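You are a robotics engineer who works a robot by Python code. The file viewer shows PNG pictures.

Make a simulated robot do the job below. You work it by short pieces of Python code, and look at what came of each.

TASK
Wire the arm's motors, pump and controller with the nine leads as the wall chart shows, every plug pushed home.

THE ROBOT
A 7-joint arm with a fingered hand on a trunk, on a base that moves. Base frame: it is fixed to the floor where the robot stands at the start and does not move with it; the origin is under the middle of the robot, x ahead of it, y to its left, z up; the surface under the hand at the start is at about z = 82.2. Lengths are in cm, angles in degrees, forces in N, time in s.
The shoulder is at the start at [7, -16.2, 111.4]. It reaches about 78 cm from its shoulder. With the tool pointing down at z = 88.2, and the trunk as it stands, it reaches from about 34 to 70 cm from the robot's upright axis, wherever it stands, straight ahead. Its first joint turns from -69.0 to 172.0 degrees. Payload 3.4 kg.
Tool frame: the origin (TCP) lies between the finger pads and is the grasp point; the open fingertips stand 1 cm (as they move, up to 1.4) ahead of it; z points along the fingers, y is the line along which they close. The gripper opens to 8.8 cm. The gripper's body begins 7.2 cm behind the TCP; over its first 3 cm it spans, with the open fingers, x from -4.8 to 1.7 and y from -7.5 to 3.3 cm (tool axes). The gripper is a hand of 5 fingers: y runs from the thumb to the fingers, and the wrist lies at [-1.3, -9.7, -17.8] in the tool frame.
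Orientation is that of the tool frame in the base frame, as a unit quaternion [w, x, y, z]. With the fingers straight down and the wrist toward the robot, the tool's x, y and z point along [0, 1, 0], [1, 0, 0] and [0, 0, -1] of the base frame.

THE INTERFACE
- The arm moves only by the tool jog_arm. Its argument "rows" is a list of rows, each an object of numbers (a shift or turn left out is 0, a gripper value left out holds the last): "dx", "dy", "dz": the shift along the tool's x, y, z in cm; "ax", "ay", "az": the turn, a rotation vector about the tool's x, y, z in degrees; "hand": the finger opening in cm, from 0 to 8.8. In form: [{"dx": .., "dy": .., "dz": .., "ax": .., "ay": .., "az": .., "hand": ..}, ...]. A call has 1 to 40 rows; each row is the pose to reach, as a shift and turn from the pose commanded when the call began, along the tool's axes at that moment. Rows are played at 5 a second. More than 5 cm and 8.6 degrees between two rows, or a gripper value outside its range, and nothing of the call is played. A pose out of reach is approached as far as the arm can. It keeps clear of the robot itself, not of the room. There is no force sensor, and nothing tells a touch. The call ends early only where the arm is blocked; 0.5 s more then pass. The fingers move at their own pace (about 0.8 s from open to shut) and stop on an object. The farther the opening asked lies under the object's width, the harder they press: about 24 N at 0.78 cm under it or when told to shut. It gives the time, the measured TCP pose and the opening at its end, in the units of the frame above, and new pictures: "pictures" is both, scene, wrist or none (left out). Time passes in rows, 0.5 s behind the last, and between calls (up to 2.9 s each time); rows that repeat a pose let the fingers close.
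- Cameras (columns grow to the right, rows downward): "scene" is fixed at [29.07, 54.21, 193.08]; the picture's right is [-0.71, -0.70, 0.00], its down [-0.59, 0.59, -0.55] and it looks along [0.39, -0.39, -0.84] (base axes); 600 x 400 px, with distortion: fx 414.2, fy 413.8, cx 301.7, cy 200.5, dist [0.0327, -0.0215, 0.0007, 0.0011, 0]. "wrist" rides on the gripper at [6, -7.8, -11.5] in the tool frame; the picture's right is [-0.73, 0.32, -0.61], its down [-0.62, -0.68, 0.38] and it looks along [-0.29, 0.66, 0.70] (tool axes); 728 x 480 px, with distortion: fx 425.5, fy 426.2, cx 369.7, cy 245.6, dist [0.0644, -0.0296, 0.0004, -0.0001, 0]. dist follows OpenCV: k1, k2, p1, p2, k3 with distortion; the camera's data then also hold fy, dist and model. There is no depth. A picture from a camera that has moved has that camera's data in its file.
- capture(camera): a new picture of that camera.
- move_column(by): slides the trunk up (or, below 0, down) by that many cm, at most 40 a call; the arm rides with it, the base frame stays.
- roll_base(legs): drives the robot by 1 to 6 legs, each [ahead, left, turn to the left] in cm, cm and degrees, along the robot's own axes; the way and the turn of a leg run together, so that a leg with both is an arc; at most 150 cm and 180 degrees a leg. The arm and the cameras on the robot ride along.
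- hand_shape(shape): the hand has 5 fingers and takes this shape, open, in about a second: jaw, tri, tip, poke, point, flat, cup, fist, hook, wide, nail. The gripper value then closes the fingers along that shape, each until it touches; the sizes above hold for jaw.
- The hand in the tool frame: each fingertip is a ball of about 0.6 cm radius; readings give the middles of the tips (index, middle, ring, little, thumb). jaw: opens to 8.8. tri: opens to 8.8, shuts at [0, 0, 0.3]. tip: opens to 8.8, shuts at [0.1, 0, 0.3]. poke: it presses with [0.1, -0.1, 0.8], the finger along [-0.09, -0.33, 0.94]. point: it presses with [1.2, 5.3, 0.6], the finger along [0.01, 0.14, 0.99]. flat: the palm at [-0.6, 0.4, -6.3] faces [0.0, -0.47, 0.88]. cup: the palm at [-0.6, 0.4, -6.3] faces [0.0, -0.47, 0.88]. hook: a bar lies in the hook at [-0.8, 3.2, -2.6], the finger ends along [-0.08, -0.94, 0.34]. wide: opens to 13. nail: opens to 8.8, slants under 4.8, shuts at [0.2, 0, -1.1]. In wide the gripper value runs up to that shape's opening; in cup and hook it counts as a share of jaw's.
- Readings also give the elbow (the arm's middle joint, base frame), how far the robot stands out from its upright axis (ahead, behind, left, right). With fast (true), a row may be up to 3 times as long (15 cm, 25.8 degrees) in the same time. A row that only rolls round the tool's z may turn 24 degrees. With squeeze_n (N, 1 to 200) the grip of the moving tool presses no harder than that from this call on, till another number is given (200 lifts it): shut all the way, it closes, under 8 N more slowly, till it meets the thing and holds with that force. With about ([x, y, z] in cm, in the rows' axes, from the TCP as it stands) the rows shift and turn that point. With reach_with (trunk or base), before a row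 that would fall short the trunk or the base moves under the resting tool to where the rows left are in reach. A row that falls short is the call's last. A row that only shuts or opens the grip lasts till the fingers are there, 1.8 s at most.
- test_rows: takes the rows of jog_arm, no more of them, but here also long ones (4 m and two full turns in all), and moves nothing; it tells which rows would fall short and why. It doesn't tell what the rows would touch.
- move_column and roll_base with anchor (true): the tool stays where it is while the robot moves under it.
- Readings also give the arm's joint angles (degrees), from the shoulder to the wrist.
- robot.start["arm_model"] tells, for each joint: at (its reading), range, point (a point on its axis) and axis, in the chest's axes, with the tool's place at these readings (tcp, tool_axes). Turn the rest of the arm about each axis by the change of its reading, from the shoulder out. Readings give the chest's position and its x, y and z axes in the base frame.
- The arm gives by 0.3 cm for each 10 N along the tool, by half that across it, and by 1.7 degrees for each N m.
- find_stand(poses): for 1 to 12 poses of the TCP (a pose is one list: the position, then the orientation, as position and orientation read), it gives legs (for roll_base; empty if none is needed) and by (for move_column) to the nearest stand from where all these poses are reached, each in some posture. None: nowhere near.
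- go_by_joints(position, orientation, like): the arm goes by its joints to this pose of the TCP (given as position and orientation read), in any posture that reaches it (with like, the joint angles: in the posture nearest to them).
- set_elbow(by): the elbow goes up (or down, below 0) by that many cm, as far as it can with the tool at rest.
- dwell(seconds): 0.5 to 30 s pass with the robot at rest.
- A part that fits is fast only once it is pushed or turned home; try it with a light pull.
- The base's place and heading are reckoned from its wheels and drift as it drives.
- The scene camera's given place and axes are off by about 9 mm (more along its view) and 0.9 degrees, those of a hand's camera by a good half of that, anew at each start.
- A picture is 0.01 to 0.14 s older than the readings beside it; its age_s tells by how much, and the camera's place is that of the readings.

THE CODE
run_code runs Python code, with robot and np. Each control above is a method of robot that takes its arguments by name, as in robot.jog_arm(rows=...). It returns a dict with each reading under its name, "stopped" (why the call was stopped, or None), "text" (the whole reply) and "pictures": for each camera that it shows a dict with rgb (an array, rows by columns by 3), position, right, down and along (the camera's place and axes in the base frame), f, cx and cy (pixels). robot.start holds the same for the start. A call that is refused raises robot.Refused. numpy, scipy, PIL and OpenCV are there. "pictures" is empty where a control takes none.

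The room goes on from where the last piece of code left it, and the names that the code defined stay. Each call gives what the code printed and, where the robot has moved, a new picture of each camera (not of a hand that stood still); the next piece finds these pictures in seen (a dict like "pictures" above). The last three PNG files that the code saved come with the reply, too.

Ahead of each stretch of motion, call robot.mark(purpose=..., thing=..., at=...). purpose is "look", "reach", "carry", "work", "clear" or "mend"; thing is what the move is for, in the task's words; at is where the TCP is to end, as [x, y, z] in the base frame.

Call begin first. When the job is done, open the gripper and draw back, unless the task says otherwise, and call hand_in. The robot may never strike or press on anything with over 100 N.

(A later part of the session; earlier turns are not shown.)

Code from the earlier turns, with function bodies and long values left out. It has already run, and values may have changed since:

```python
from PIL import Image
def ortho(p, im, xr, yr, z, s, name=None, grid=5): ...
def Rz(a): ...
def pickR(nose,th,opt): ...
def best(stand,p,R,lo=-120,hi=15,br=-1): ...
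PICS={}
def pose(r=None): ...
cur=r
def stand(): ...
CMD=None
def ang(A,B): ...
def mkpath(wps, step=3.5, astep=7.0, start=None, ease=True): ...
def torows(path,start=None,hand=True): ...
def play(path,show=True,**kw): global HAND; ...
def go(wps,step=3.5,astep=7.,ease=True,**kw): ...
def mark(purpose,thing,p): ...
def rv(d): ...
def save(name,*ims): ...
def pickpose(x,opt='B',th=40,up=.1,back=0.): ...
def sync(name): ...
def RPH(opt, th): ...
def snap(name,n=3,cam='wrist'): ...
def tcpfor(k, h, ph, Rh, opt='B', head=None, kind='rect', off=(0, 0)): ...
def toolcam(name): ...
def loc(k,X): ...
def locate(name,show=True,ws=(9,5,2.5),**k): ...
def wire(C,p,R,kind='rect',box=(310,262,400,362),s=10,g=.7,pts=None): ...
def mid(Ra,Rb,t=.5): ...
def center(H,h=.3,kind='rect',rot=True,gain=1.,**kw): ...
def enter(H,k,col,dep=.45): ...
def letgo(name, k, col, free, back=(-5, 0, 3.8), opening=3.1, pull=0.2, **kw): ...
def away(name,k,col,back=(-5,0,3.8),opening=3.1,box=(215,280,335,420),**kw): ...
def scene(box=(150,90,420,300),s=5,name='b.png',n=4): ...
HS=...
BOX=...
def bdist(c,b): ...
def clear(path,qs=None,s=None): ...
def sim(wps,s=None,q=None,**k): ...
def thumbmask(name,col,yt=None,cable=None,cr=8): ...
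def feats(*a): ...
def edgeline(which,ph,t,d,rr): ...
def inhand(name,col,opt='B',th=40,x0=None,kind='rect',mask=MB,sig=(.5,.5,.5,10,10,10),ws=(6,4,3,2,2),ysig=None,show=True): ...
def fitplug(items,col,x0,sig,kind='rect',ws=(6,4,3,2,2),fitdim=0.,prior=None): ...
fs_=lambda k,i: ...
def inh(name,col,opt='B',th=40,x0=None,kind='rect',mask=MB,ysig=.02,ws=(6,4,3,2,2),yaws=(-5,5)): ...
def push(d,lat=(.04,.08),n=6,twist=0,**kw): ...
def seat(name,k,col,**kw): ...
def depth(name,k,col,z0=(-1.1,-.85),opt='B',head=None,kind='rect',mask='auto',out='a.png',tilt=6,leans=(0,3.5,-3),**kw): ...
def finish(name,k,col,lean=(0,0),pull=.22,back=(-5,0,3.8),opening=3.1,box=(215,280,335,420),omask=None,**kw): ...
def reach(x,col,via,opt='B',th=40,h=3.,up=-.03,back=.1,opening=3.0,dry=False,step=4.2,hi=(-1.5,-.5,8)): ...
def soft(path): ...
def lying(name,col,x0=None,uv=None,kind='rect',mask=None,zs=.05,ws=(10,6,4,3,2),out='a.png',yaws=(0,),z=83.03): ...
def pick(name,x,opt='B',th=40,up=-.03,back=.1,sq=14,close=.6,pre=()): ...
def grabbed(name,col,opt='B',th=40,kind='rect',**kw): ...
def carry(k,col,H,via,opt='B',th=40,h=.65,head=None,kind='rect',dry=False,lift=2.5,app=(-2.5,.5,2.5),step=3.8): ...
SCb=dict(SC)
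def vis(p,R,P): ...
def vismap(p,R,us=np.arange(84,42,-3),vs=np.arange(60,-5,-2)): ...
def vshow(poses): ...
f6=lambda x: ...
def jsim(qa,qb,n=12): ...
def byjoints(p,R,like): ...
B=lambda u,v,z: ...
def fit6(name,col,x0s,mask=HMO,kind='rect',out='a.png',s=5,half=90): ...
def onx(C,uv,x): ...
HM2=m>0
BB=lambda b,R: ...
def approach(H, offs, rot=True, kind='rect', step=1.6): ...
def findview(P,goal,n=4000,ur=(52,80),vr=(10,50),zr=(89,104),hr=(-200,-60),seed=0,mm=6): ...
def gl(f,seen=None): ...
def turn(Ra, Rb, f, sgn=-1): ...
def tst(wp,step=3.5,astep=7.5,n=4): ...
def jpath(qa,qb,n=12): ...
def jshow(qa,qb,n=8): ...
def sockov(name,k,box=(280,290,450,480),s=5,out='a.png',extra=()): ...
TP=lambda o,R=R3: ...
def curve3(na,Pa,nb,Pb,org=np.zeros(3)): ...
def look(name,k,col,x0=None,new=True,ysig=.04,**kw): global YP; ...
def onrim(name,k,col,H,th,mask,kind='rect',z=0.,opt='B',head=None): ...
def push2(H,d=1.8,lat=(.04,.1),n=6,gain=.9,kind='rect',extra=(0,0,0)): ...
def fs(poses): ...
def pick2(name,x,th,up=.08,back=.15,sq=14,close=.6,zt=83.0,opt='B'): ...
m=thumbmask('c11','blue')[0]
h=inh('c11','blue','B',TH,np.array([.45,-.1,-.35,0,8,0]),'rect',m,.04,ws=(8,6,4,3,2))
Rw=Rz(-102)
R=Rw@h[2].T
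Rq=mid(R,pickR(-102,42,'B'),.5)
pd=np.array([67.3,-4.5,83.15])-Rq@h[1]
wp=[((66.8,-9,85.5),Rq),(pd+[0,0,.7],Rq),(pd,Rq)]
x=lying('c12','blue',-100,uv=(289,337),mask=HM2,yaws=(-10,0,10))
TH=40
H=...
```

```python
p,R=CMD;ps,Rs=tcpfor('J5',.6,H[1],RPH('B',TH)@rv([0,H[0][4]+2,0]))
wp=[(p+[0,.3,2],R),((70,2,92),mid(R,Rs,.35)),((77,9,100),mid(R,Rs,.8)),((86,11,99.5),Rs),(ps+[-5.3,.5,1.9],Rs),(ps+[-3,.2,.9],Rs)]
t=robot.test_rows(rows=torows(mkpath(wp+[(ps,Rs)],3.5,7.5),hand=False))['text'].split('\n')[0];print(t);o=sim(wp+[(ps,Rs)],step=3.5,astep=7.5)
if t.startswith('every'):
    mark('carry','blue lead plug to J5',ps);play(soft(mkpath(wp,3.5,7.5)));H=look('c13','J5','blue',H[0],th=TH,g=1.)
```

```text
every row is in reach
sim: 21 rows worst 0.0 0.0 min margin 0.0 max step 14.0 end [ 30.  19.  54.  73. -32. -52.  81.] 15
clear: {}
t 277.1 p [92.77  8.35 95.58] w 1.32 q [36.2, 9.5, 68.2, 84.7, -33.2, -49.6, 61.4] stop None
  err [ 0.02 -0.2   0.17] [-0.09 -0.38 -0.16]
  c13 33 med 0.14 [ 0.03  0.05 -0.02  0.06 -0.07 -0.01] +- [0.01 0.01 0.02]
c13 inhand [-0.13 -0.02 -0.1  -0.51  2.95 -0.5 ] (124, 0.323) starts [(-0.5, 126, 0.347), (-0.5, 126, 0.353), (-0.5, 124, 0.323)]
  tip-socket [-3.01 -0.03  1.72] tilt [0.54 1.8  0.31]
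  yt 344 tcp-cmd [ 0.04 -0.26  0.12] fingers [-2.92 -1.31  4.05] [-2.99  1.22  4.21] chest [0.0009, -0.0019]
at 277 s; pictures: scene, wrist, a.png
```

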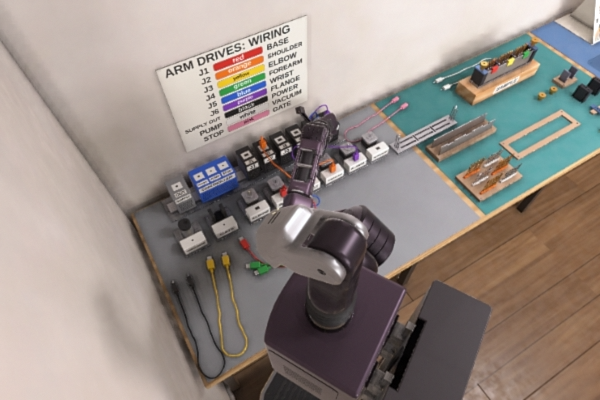

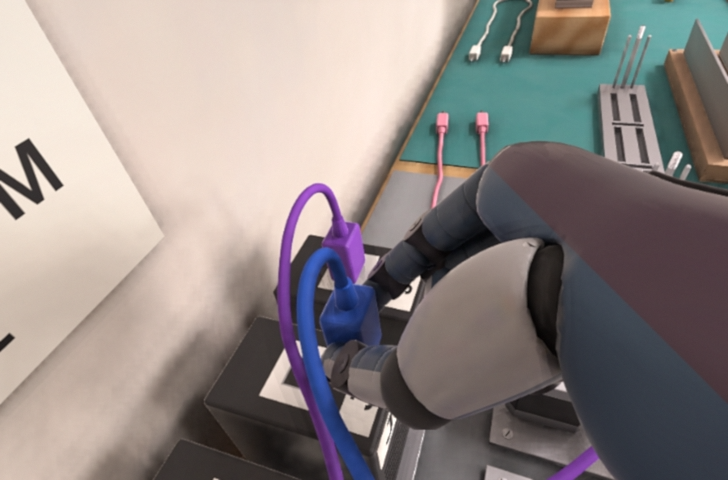

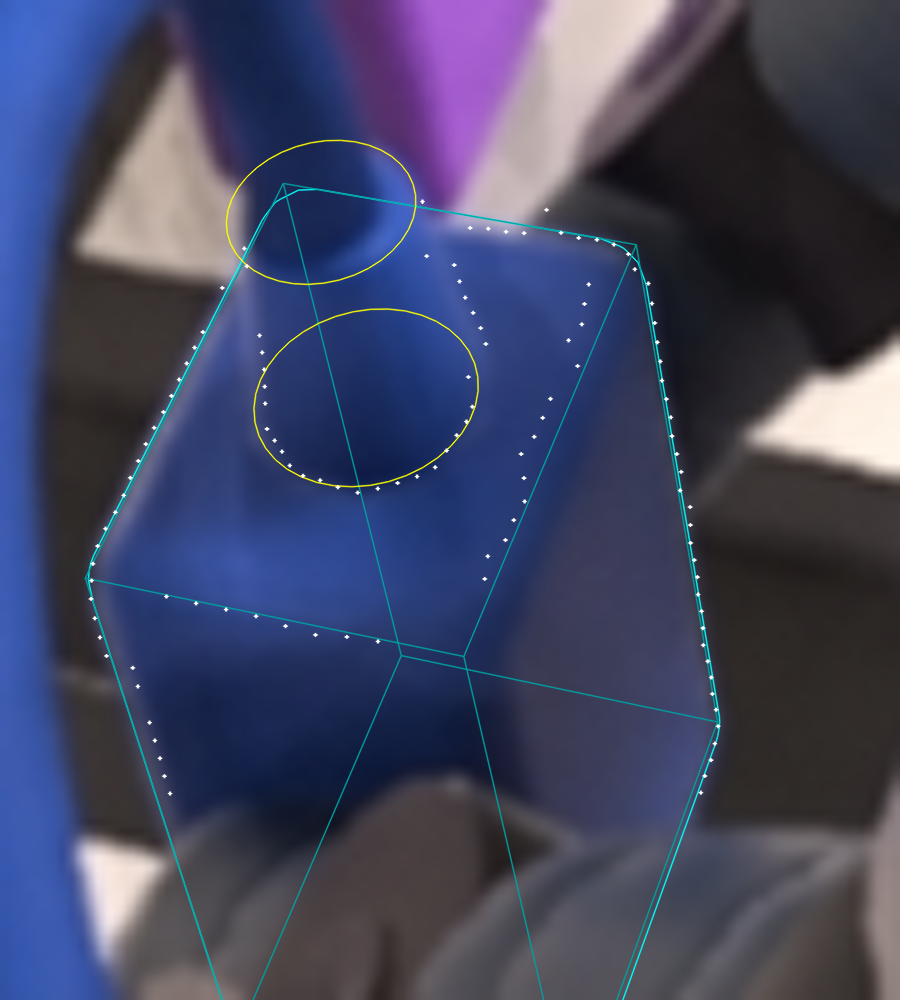

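```python
approach(H,[(-1,0,.8),(0,0,.42)],rot=False);H=look('c14','J5','blue',H[0],th=TH,g=1.)
```

```text
t 278.6 p [95.63  8.39 94.43] w 1.31 q [39.4, 12.5, 68.0, 74.2, -38.5, -44.3, 66.6] stop None
  err [-0.13 -0.2   0.32] [-0.09 -0.38 -0.16]
  c14 10 med 0.06 [ 0.04  0.02  0.02  0.   -0.02 -0.05] +- [0.01 0.02 0.04]
c14 inhand [-0.02  0.05 -0.1  -2.96  4.56 -1.28] (91, 0.282) starts [(-1.3, 91, 0.282), (-1.4, 90, 0.293), (-1.2, 88, 0.264)]
  tip-socket [-0.06  0.03  0.52] tilt [1.34 0.15 2.7 ]
  yt 344 tcp-cmd [-0.07 -0.2   0.33] fingers [-0.02 -1.22  2.97] [-0.18  1.29  3.04] chest [0.0011, -0.0018]
at 279 s; pictures: scene, wrist, a.png
```

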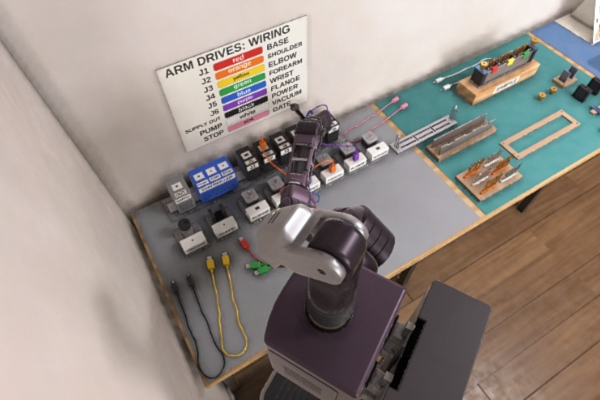

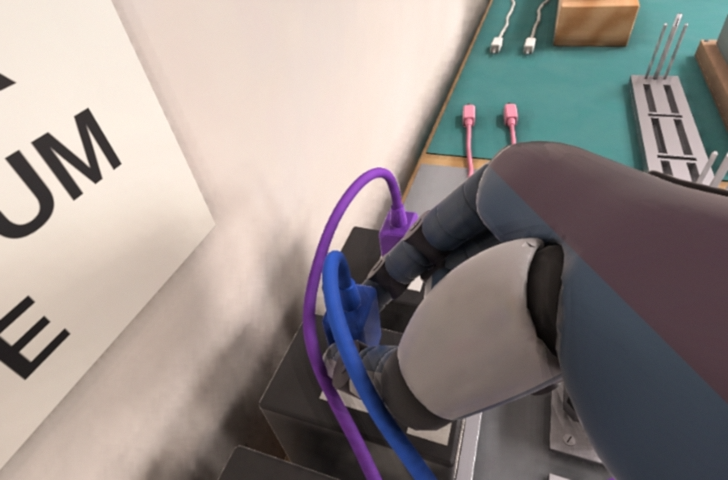

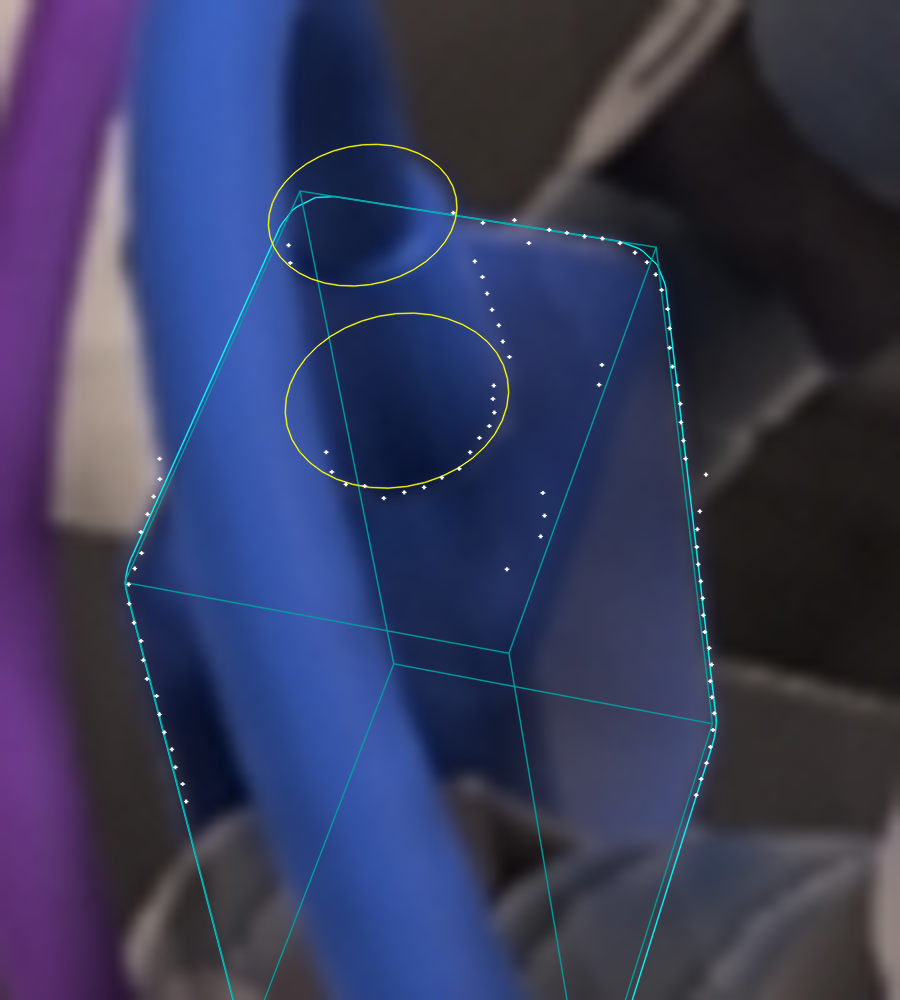

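```python
CBb=[(333,262),(333,290),(338,320),(348,350),(362,385)]
center(H,.33,rot=False,gain=.3);H=look('c15','J5','blue',H[0],th=TH,g=1.,cable=CBb,cr=9);FREE=PICS['c15']['fit'][0]-CMD[0]
if np.abs(H[3][:2]).max()<.25 and np.abs(H[4]).max()<5:
    enter(H[:3]+(H[3]+[.02,0,0],H[4]),'J5','blue',dep=.5);H=look('c16','J5','blue',H[0],th=TH,g=1.,cable=CBb,cr=9)
```

```text
t 281.5 p [95.74  8.47 94.07] w 1.31 q [39.2, 12.6, 68.1, 73.8, -38.6, -43.9, 66.8] stop None
  err [-0.03 -0.11  0.15] [-0.09 -0.38 -0.16]
  c15 10 med 0.09 [-0.04 -0.07  0.05 -0.01 -0.01  0.01] +- [0.01 0.02 0.04]
c15 inhand [-0.01  0.06 -0.09 -3.63  5.17 -1.15] (84, 0.236) starts [(-1.3, 85, 0.257), (-1.3, 85, 0.251), (-1.2, 84, 0.236)]
  tip-socket [-0.01  0.01  0.24] tilt [ 1.23 -0.46  3.38]
  yt 344 tcp-cmd [-0.07 -0.19  0.25] fingers [ 0.   -1.22  2.7 ] [-0.16  1.28  2.77] chest [0.0011, -0.0019]
t 283.3 p [95.67  8.42 93.64] w 1.32 q [39.0, 12.7, 68.4, 72.6, -38.9, -42.7, 67.5] stop None
  err [-0.09 -0.14  0.46] [-0.18 -0.54 -0.21]
  c16 8 med 0.06 [-0.   -0.02  0.04 -0.01 -0.    0.01] +- [0.01 0.02 0.03]
c16 inhand [-0.06  0.07 -0.11 -2.71  4.77 -1.72] (85, 0.242) starts [(-1.7, 85, 0.242), (-2.4, 85, 0.279), (-2.0, 84, 0.277)]
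  tip-socket [ 0.   -0.01 -0.17] tilt [ 1.63 -0.21  2.48]
  yt 344 tcp-cmd [-0.05 -0.21  0.53] fingers [ 0.01 -1.25  2.24] [-0.14  1.24  2.42] chest [0.0005, -0.0015]
at 284 s; pictures: scene, wrist, a.png
```

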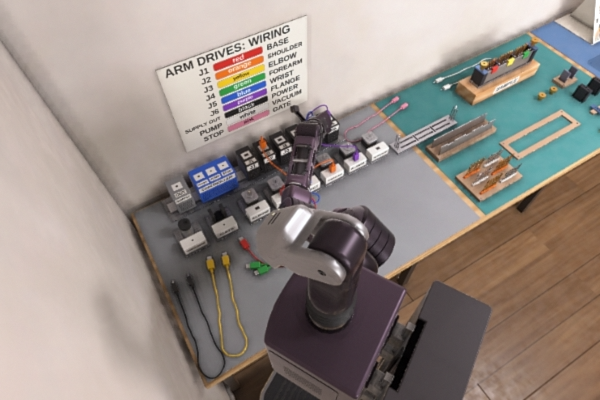

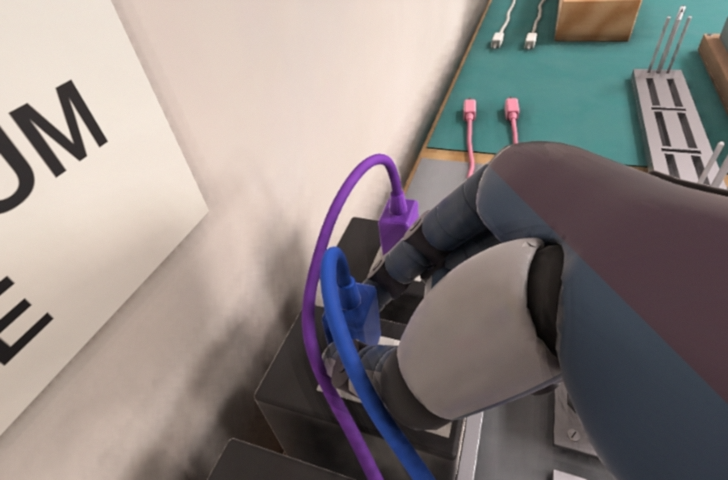

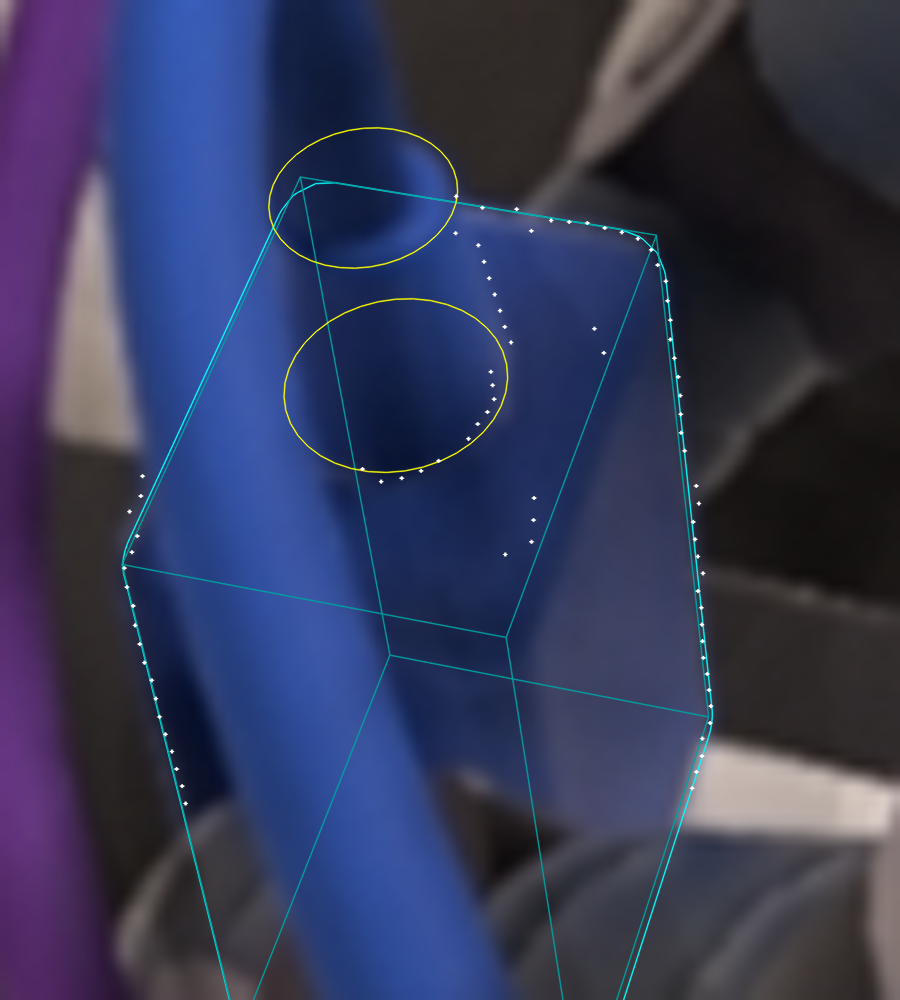

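```python
push2(H,.75,n=4,gain=.8);H=look('c17','J5','blue',H[0],th=TH,g=1.,cable=[(331,255),(331,285),(337,318),(347,348),(362,385)],cr=10,box=(305,250,400,362),s=9)
```

```text
t 288.0 p [95.67  8.47 93.13] w 1.18 q [39.7, 12.1, 68.9, 70.6, -45.0, -40.3, 72.2] stop None
  err [-0.13 -0.23  0.7 ] [-0.3  -0.34 -0.04]
  c17 8 med 0.12 [ 0.07 -0.02  0.09 -0.02 -0.01  0.07] +- [0.02 0.04 0.05]
c17 inhand [-0.19  0.01 -0.01 -9.16  5.88  2.91] (69, 0.184) starts [(2.9, 69, 0.184), (2.9, 69, 0.193), (3.1, 67, 0.19)]
  tip-socket [-0.05 -0.1  -0.5 ] tilt [-4.14 -0.76  7.39]
  yt 340 tcp-cmd [-0.09 -0.25  0.81] fingers [-0.03 -1.16  1.8 ] [-0.1   1.34  1.92] chest [-0.0005, -0.0009]
at 288 s; pictures: scene, wrist, a.png
```

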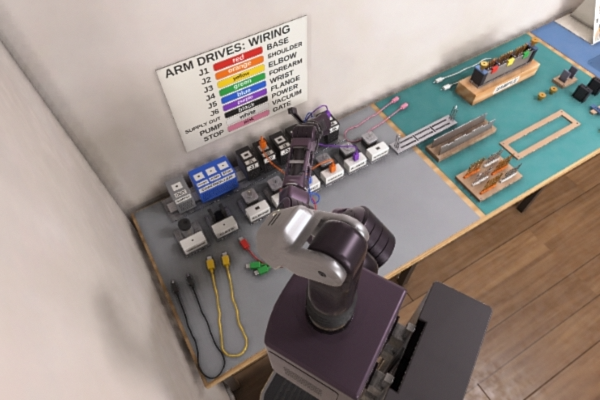

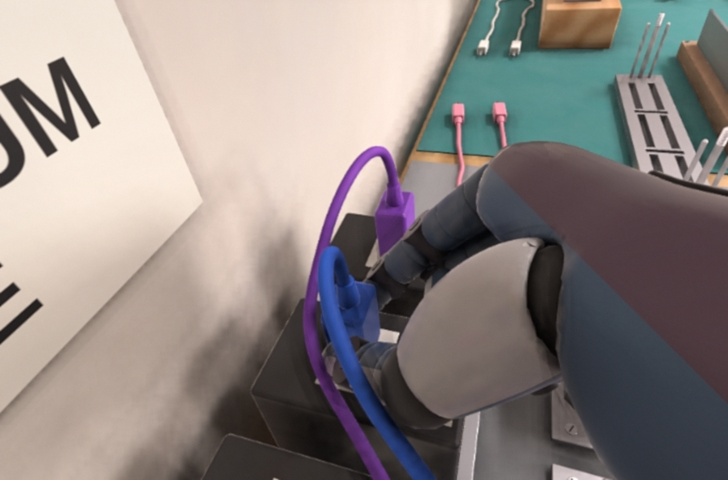

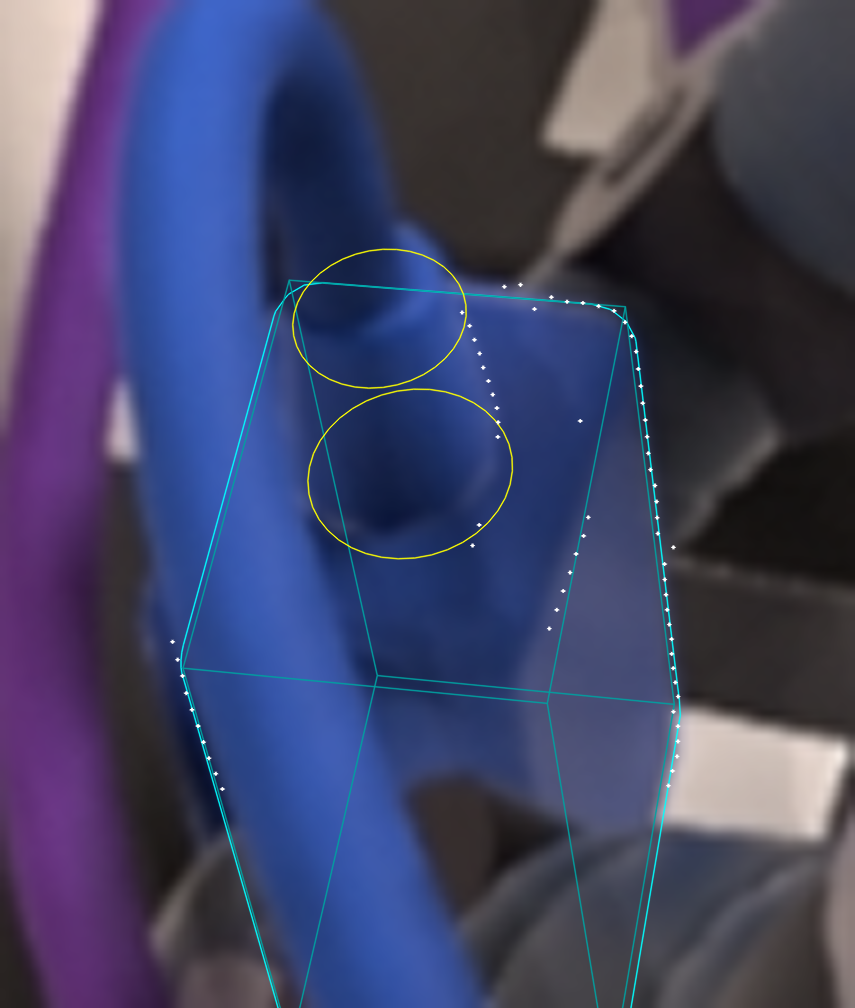

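```python
push(1.1,lat=(.04,.1),n=4)
m=thumbmask('c17','blue',338,[(329,255),(328,280),(333,312),(345,345),(362,385)],8)[0];x=seat('c18','J5','blue',z0=(-1.1,-.85,-.6),g=1.,mask=m,box=(305,245,400,357),s=9)
```

```text
t 289.0 p [95.75  8.28 92.42] w 1.22 q [39.3, 12.5, 69.3, 68.6, -45.8, -38.4, 73.8] stop None
  err [-0.09 -0.54  1.09] [-0.4  -0.86  0.02]
  c18 11 med 0.15 [ 0.02 -0.01  0.06 -0.03 -0.02  0.1 ] +- [0.01 0.01 0.02]
  load [-0.07 -0.25  0.91] fingers [-0.03 -1.25  1.06] [0.02 1.15 1.2 ] chest [-0.0019, 0.0002]
c18 J5 seated [-0.   -0.   -1.1   0.06  0.42 -0.47] (93, 0.359) [(-1.33, 84, 0.294), (-1.36, 83, 0.262), (-1.1, 93, 0.359), (-1.33, 85, 0.315), (-1.35, 84, 0.264), (-1.3, 87, 0.352), (-0.69, 62, 0.405), (-0.78, 64, 0.333), (-1.18, 77, 0.222)]
at 289 s; pictures: scene, wrist, a.png
```

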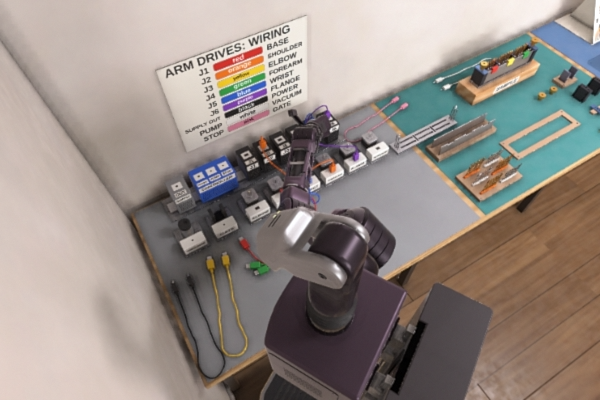

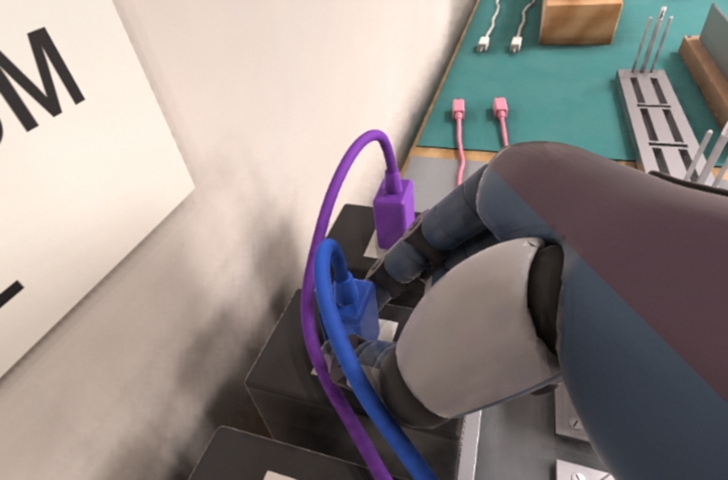

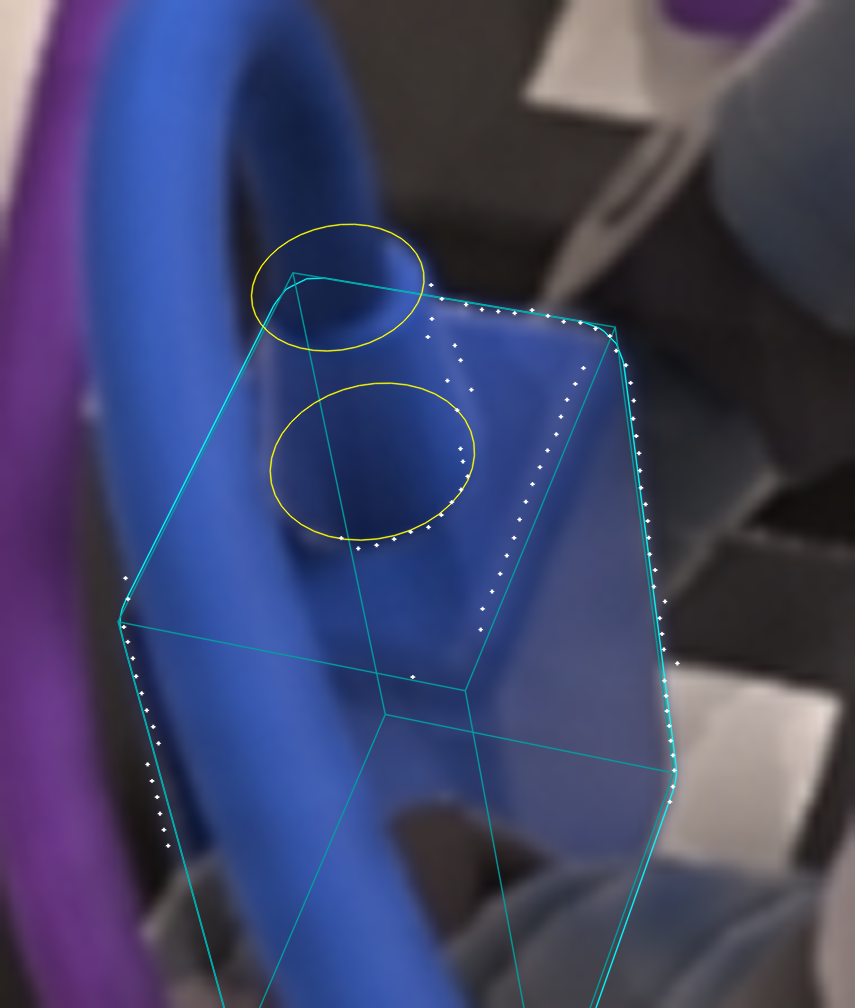

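```python
x=finish('c18','J5','blue',lean=(0,.14),pull=.35,g=1.,back=(-5.5,-.5,3.6),box=(200,270,335,420))
```

```text
t 289.8 p [95.85  8.48 92.73] w 1.12 q [39.8, 12.1, 69.0, 70.4, -45.0, -40.6, 72.1] stop None
  err [ 0.07 -0.23 -0.01] [ 0.03  0.06 -0.02]
  pull [ 0.14 -0.03 -0.26]
t 291.7 p [90.39  7.97 96.4 ] w 3.27 q [35.2, 7.2, 69.0, 91.4, -33.6, -52.2, 59.4] stop None
  err [ 0.12 -0.23  0.06] [-0.02  0.06  0.08]
  c18z 40 med 0.12 [ 0.01 -0.    0.06 -0.04 -0.04 -0.01] +- [0.01 0.01 0.03]
  load [ 0.2  -0.07 -0.06] fingers [-5.49 -2.67  5.13] [-5.28  1.87  5.  ] chest [0.0009, -0.0018]
c18z J5 seated [ 0.01  0.   -1.12 -0.18  0.06  0.22] (173, 0.361) [(-1.11, 174, 0.38), (-1.12, 170, 0.364), (-1.12, 171, 0.368), (-1.12, 173, 0.361)]
at 292 s; pictures: scene, wrist, a.png
```

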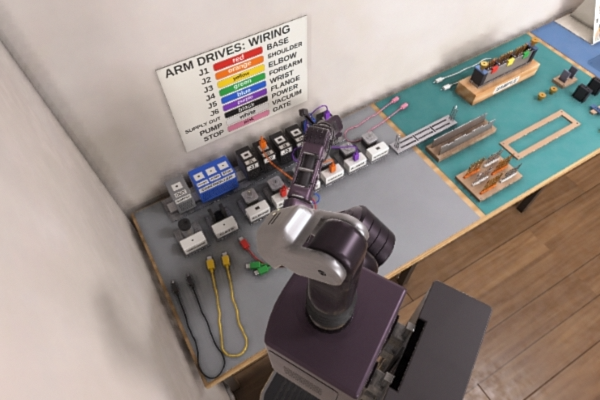

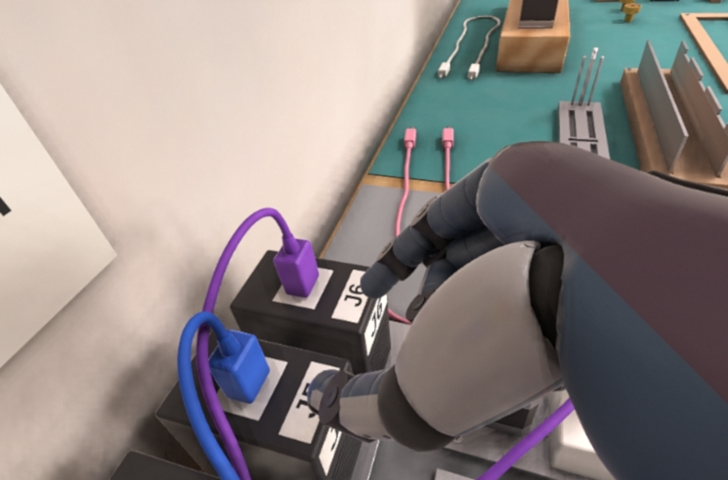

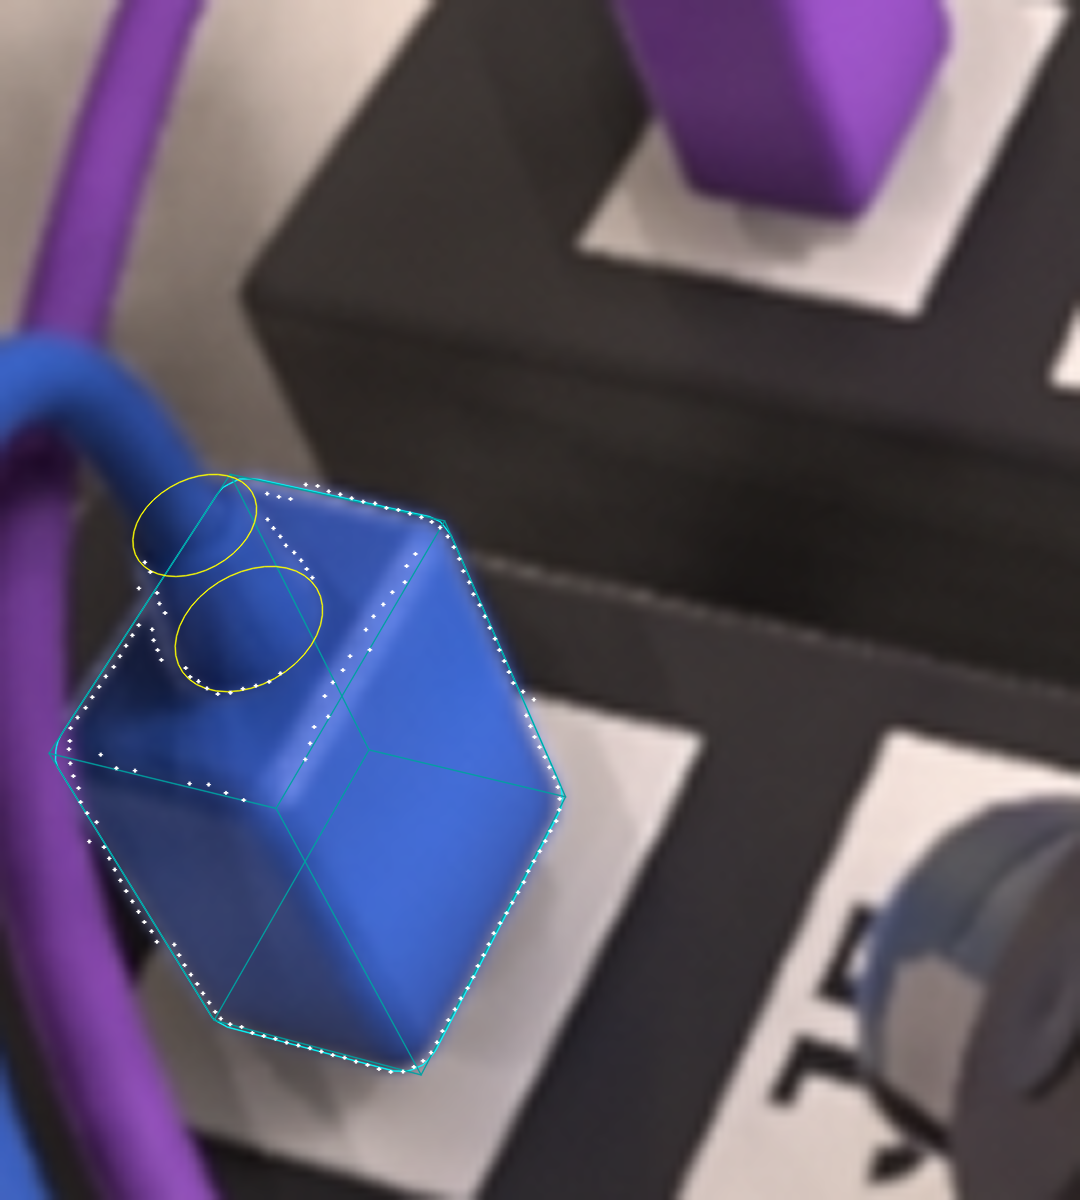

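```python
import inspect
sync('c18z')
im=scene((150,90,420,330),4,'b.png',n=6)
o=ortho(SCb,((im/255)**.8*255),(42,102),(-20,75),83.0,11,'a.png')
Image.fromarray(im.astype(np.uint8)).resize((1200,800),Image.BICUBIC).save('c.png')
print(stand(),pose(),cur['joint angles'])
```

```text
(np.float64(26.632916565325047), np.float64(44.82724344887197), 28.200000000000003, np.float64(126.24)) (array([90.39,  7.97, 96.4 ]), array([[ 0.71, -0.05,  0.7 ],
       [-0.02, -1.  , -0.05],
       [ 0.7 ,  0.02, -0.71]])) [35.2, 7.2, 69.0, 91.4, -33.6, -52.2, 59.4]
at 292 s; pictures: b.png, a.png, c.png
```

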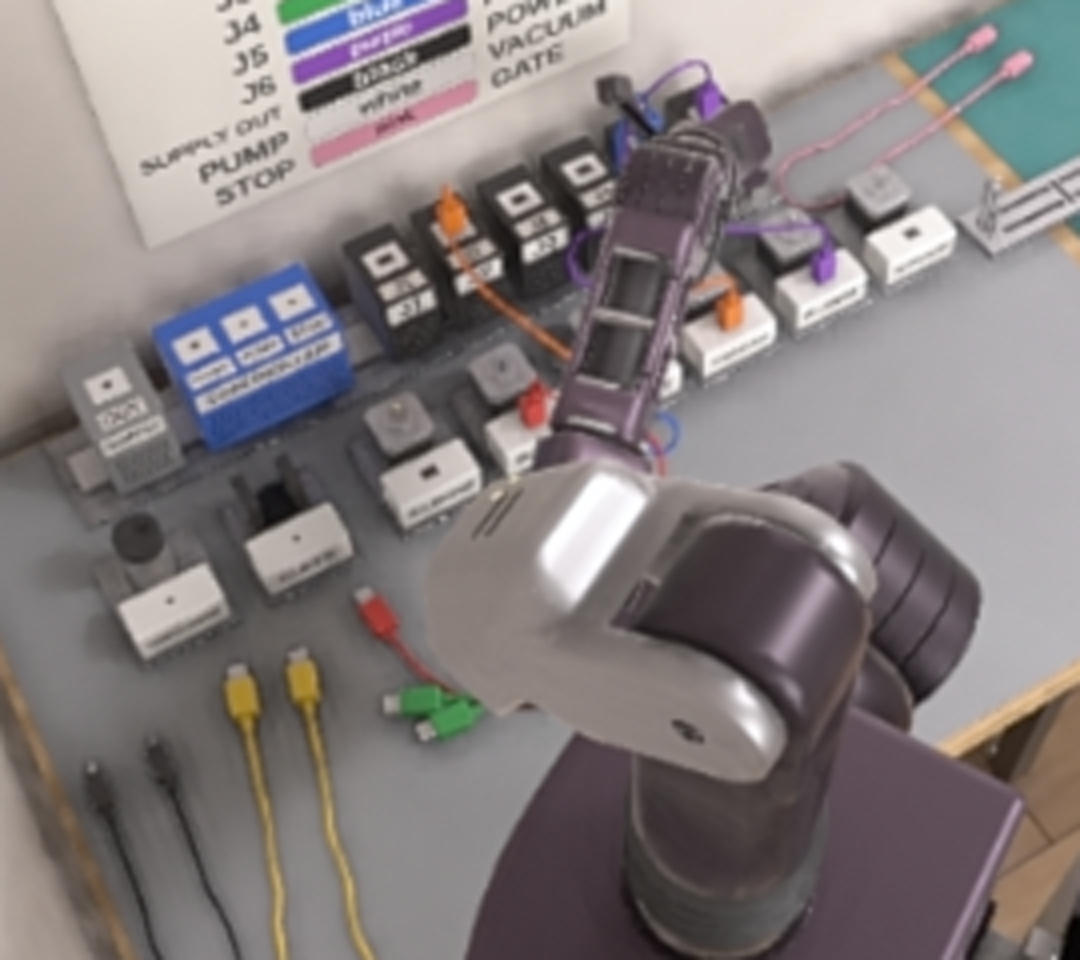

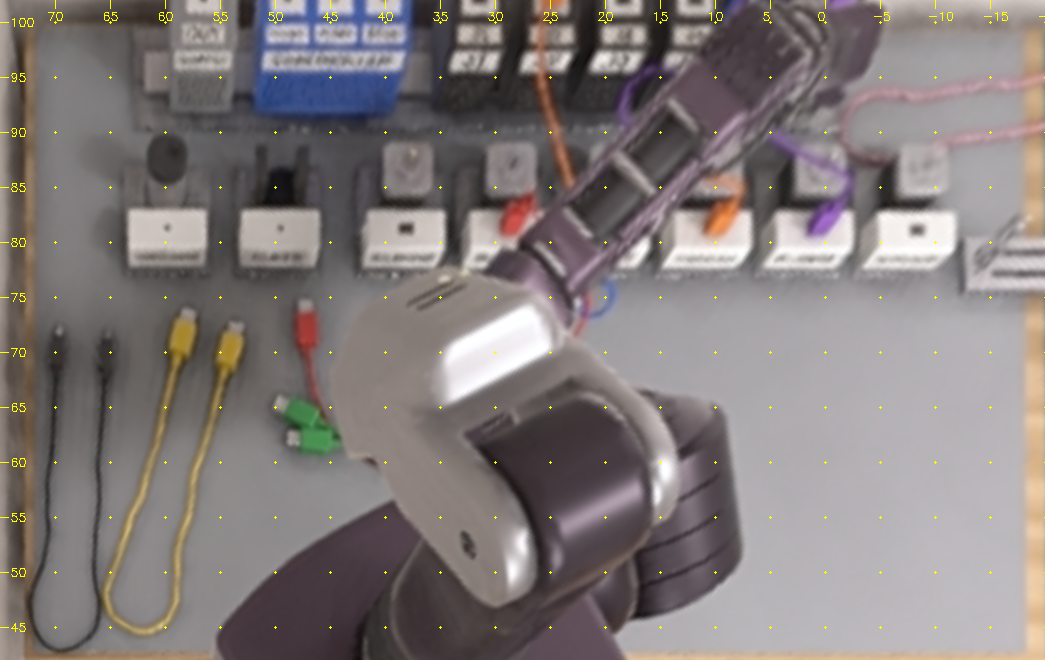

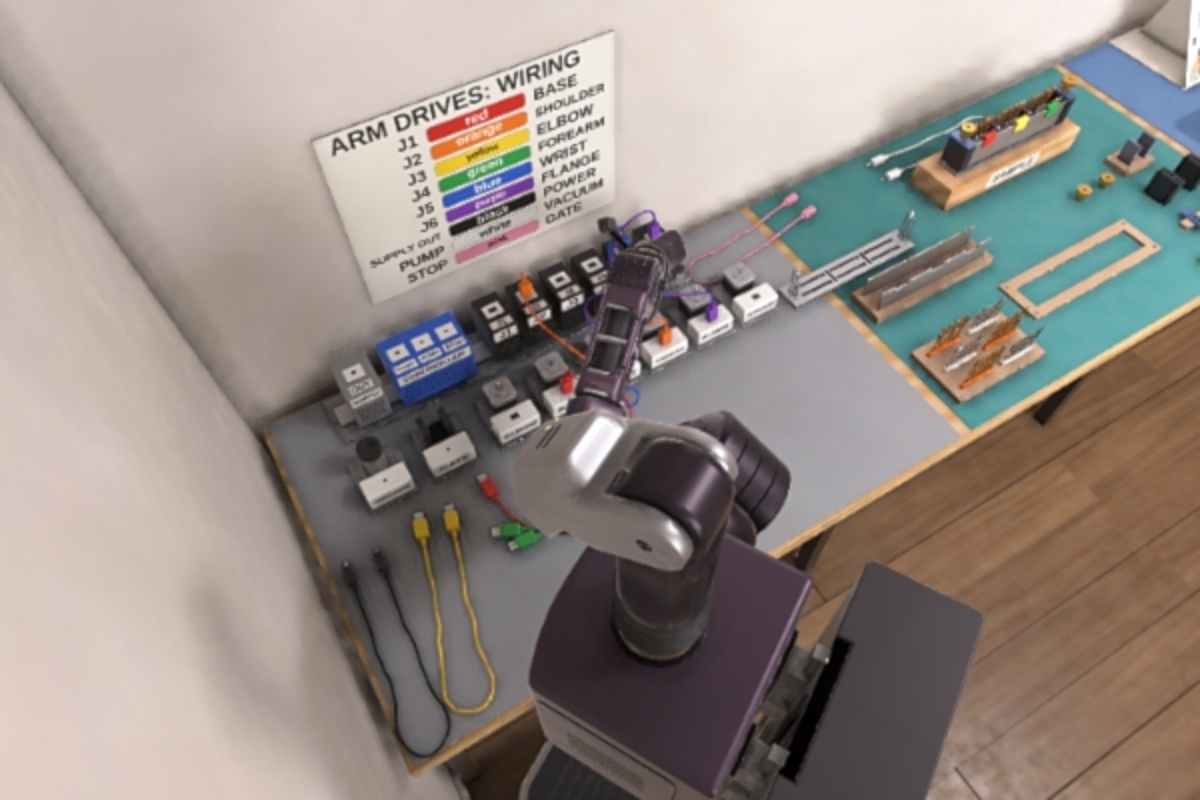

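```python
gm=lambda n,g=.8:((PICS[n]['rgb']/255.)**g*255).astype(np.uint8)
Image.fromarray(np.concatenate([np.concatenate([gm('b21'),gm('r1')],1),np.concatenate([gm('r2'),gm('r11z')],1)],0)).save('a.png')
Image.fromarray(np.concatenate([np.concatenate([gm('c1'),gm('c5')],1),np.concatenate([gm('c13'),gm('c18z')],1)],0)).save('b.png')
```

```text
at 292 s; pictures: a.png, b.png
```

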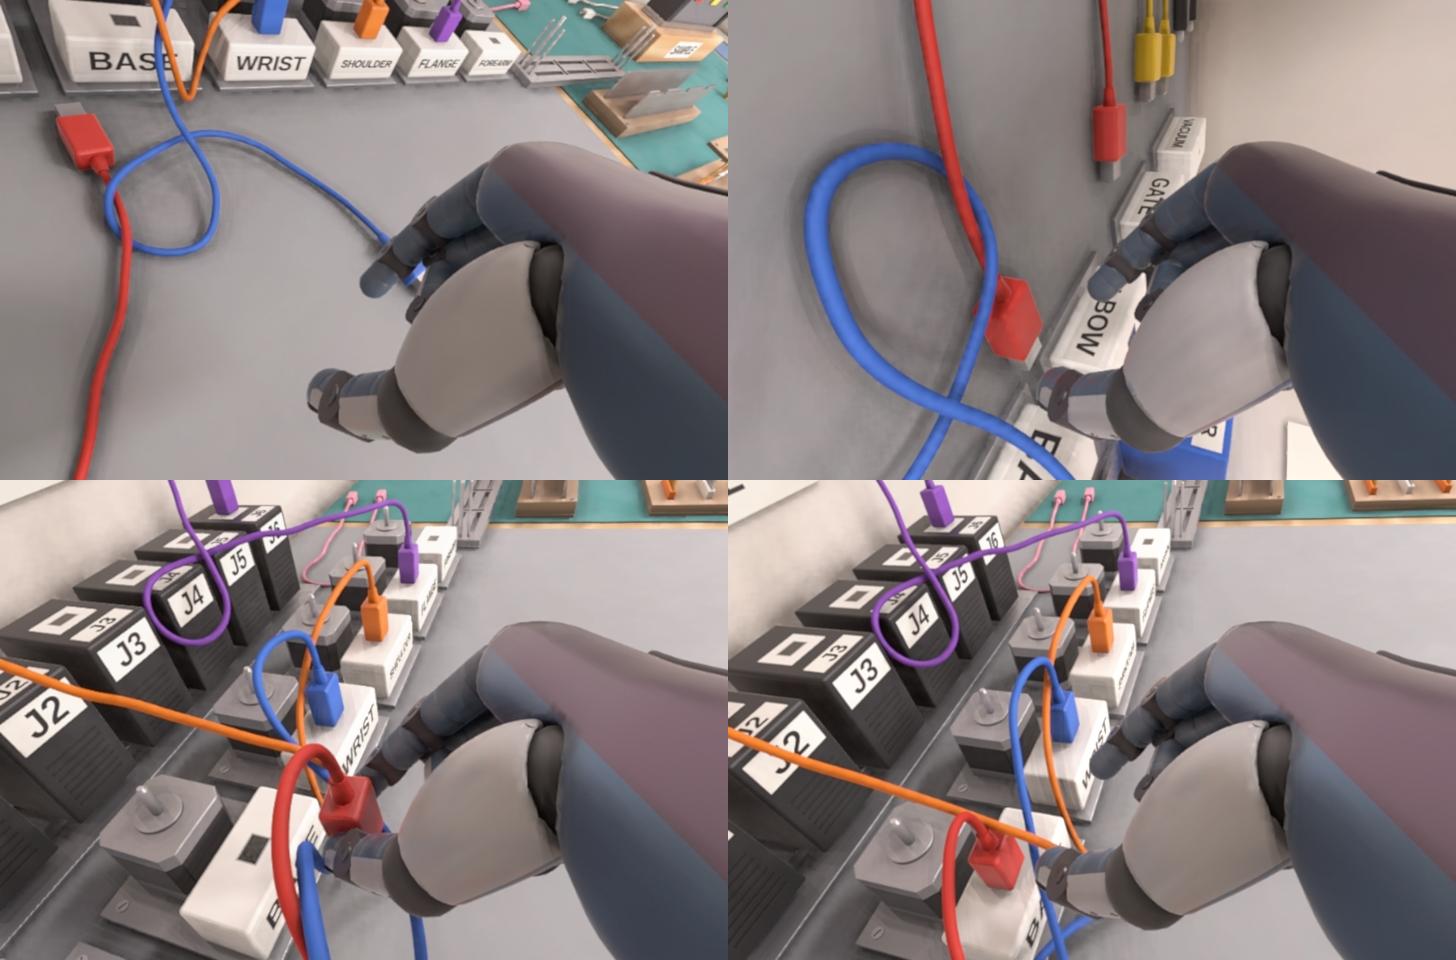

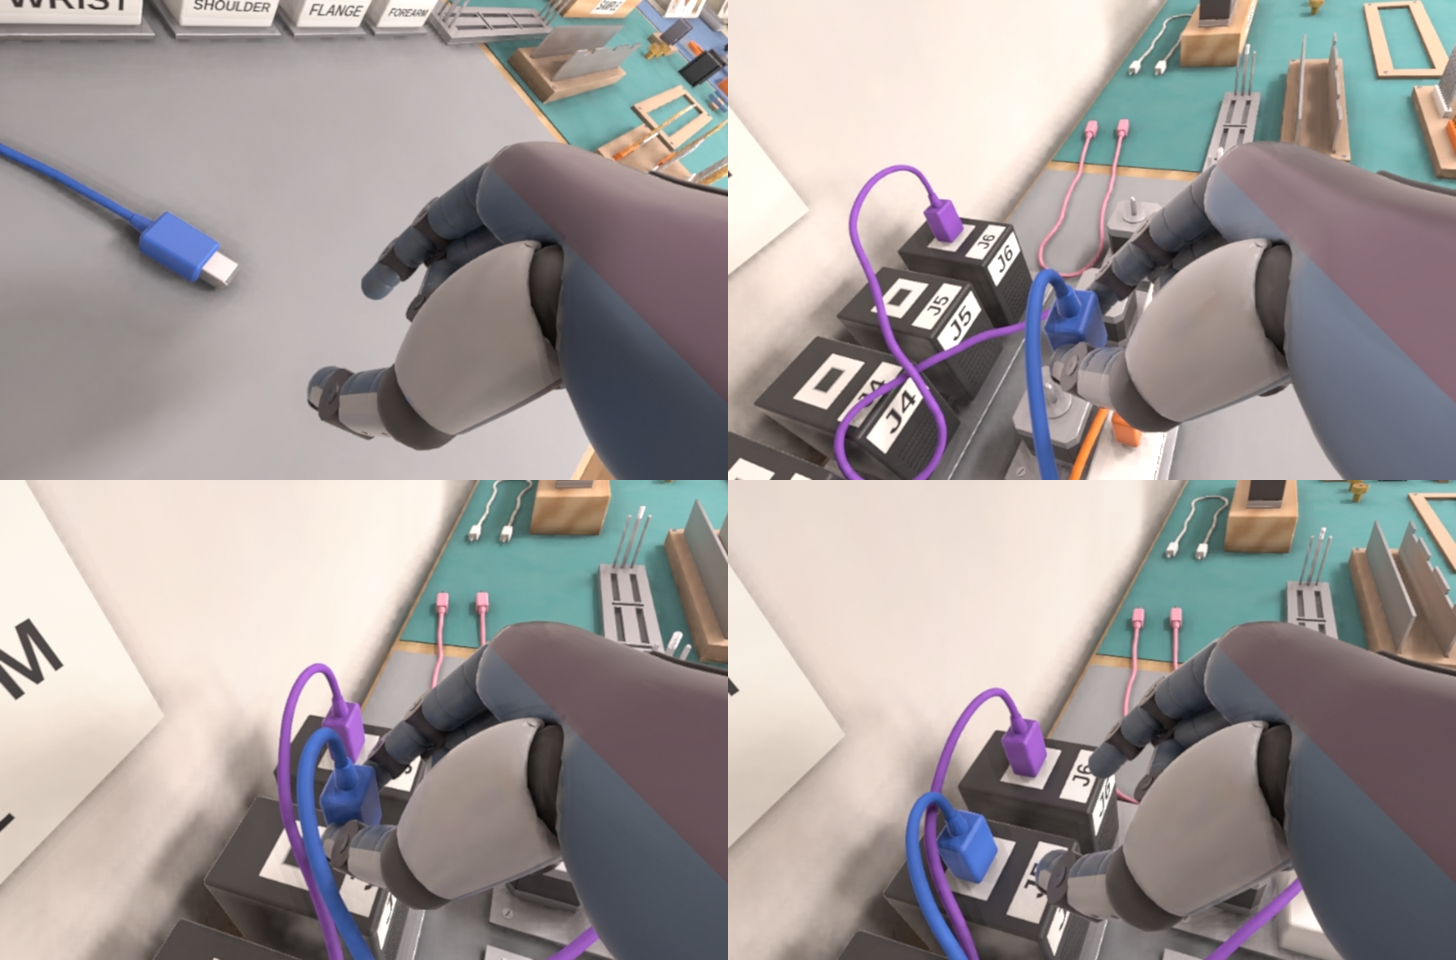

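```python
s0=stand();s133=(s0[0],s0[1],s0[2],133.2)
xr=np.array([72.,47,83.03,5]);pg,Rg=pickpose(xr,'B',41,0,.1)
for s in(s0,s133): 
    m,q,sw=best(s,pg,Rg,hi=10);print(m,q.round(),sw)
P=np.array([[u,v,82.5] for u in(48,55,62,70) for v in(26,32,38,45)]+[[74,20,83],[76,25,83]],float)
rg=np.random.default_rng(0);o=[]
for i in range(3000):
    p=np.array([rg.uniform(48,72),rg.uniform(10,45),rg.uniform(88,102)]);hd,th=rg.uniform(-40,70),rg.uniform(0,45);R=pickR(hd,th,'B');f=vis(p,R,P).mean()
    if f>.8: o.append((np.linalg.norm(p-pg)/4+ang(R,Rg)/7.5*.5+np.linalg.norm(p-CMD[0])/4+30*(1-f),f,p,hd,th,R))
o.sort(key=lambda a:a[0]);k=0
for a in o:
    m,q,sw=best(s133,a[2],a[5],hi=10)
    if m>8: print(round(a[0],1),round(a[1],2),a[2].round(1),round(a[3]),round(a[4]),round(m),q.round(),sw);k+=1
    if k>8: break
print(HS); print(BOX)
```

```text
29.997151868550546 [  55.   62. -115.  114.  -35.  -38.   53.] -120.0
45.88584043208664 [  37.   55. -100.   98.  -46.  -32.   58.] -115.0
18.0 0.94 [69.2 22.5 99.4] 21 7 12 [ -54.   68.   36.  100.  113.  -69. -102.] -95.0
18.8 0.94 [71.6 23.3 98.7] 62 24 11 [  -7.   89.  -30.   85.  138.  -70. -160.] -120.0
20.3 0.94 [54.2 19.2 96.6] 1 39 9 [ -57.    2.   59.  121.   97.  -71. -133.] -75.0
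20.8 0.83 [68.4 25.7 98.3] 18 12 16 [-50.  62.  33. 108. 105. -63. -96.] -90.0
21.7 0.83 [63.7 24.4 99.4] 21 23 11 [ -55.   42.   45.  118.   99.  -69. -108.] -80.0
21.9 0.83 [65.6 26.3 99.2] 34 19 11 [ -55.   59.   37.  113.  107.  -67. -113.] -90.0
21.9 0.83 [71.8 23.8 96.2] 64 23 11 [  35.   85.  -73.   81.  136.  -70. -161.] -120.0
21.9 0.83 [ 65.6  19.6 100.9] 4 16 8 [-58.  44.  53. 113. 100. -69. -94.] -80.0
21.9 0.83 [67.7 18.6 96.4] 35 13 8 [ -55.   67.   33.   92.  116.  -73. -128.] -100.0
[('cam', (6.4, -8.5, -12.3), 2.1), ('wrist', (-1.3, -9.7, -17.8), 4.6), ('cuff', (-1.3, -6.3, -13.2), 3.8), ('heel', (-2.8, -3, -9.5), 2.2), ('heel2', (-3.6, 1.8, -7.5), 1.4), ('lit', (-3.9, 3, -4.2), 0.9), ('ring', (-2.5, 3, -3.4), 0.9), ('mid', (-1, 3, -2.8), 0.9), ('idx', (0.6, 3.2, -3), 1.0), ('imcp', (0.8, 2.2, -7), 1.4), ('thb', (0.2, -3.2, -5), 1.9), ('thb2', (0, -2.4, -2.2), 1.0)]
{'table': ((41.5, -200, 70), (101, 72, 82.3)), 'wall': ((100.3, -300, 0), (130, 300, 300)), 'lwall': ((0, 72.5, 0), (130, 100, 300)), 'boxes': ((77.8, -11, 80), (82.3, 62.5, 85.7)), 'motors': ((82.5, -9.8, 80), (88, 61, 88.6)), 'drives': ((91.8, 0, 80), (100, 58.2, 91.3)), 'rail': ((75, -40, 80), (80, -13, 89)), 'comb': ((65, -46, 80), (73, -22, 88)), 'tray': ((46, -41, 80), (59, -22, 88)), 'sample': ((78.5, -83, 80), (88.5, -50, 86.5)), 'sample2': ((80.5, -80, 80), (86.5, -53, 95))}
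at 292 s; pictures: none, as the robot has not moved
```

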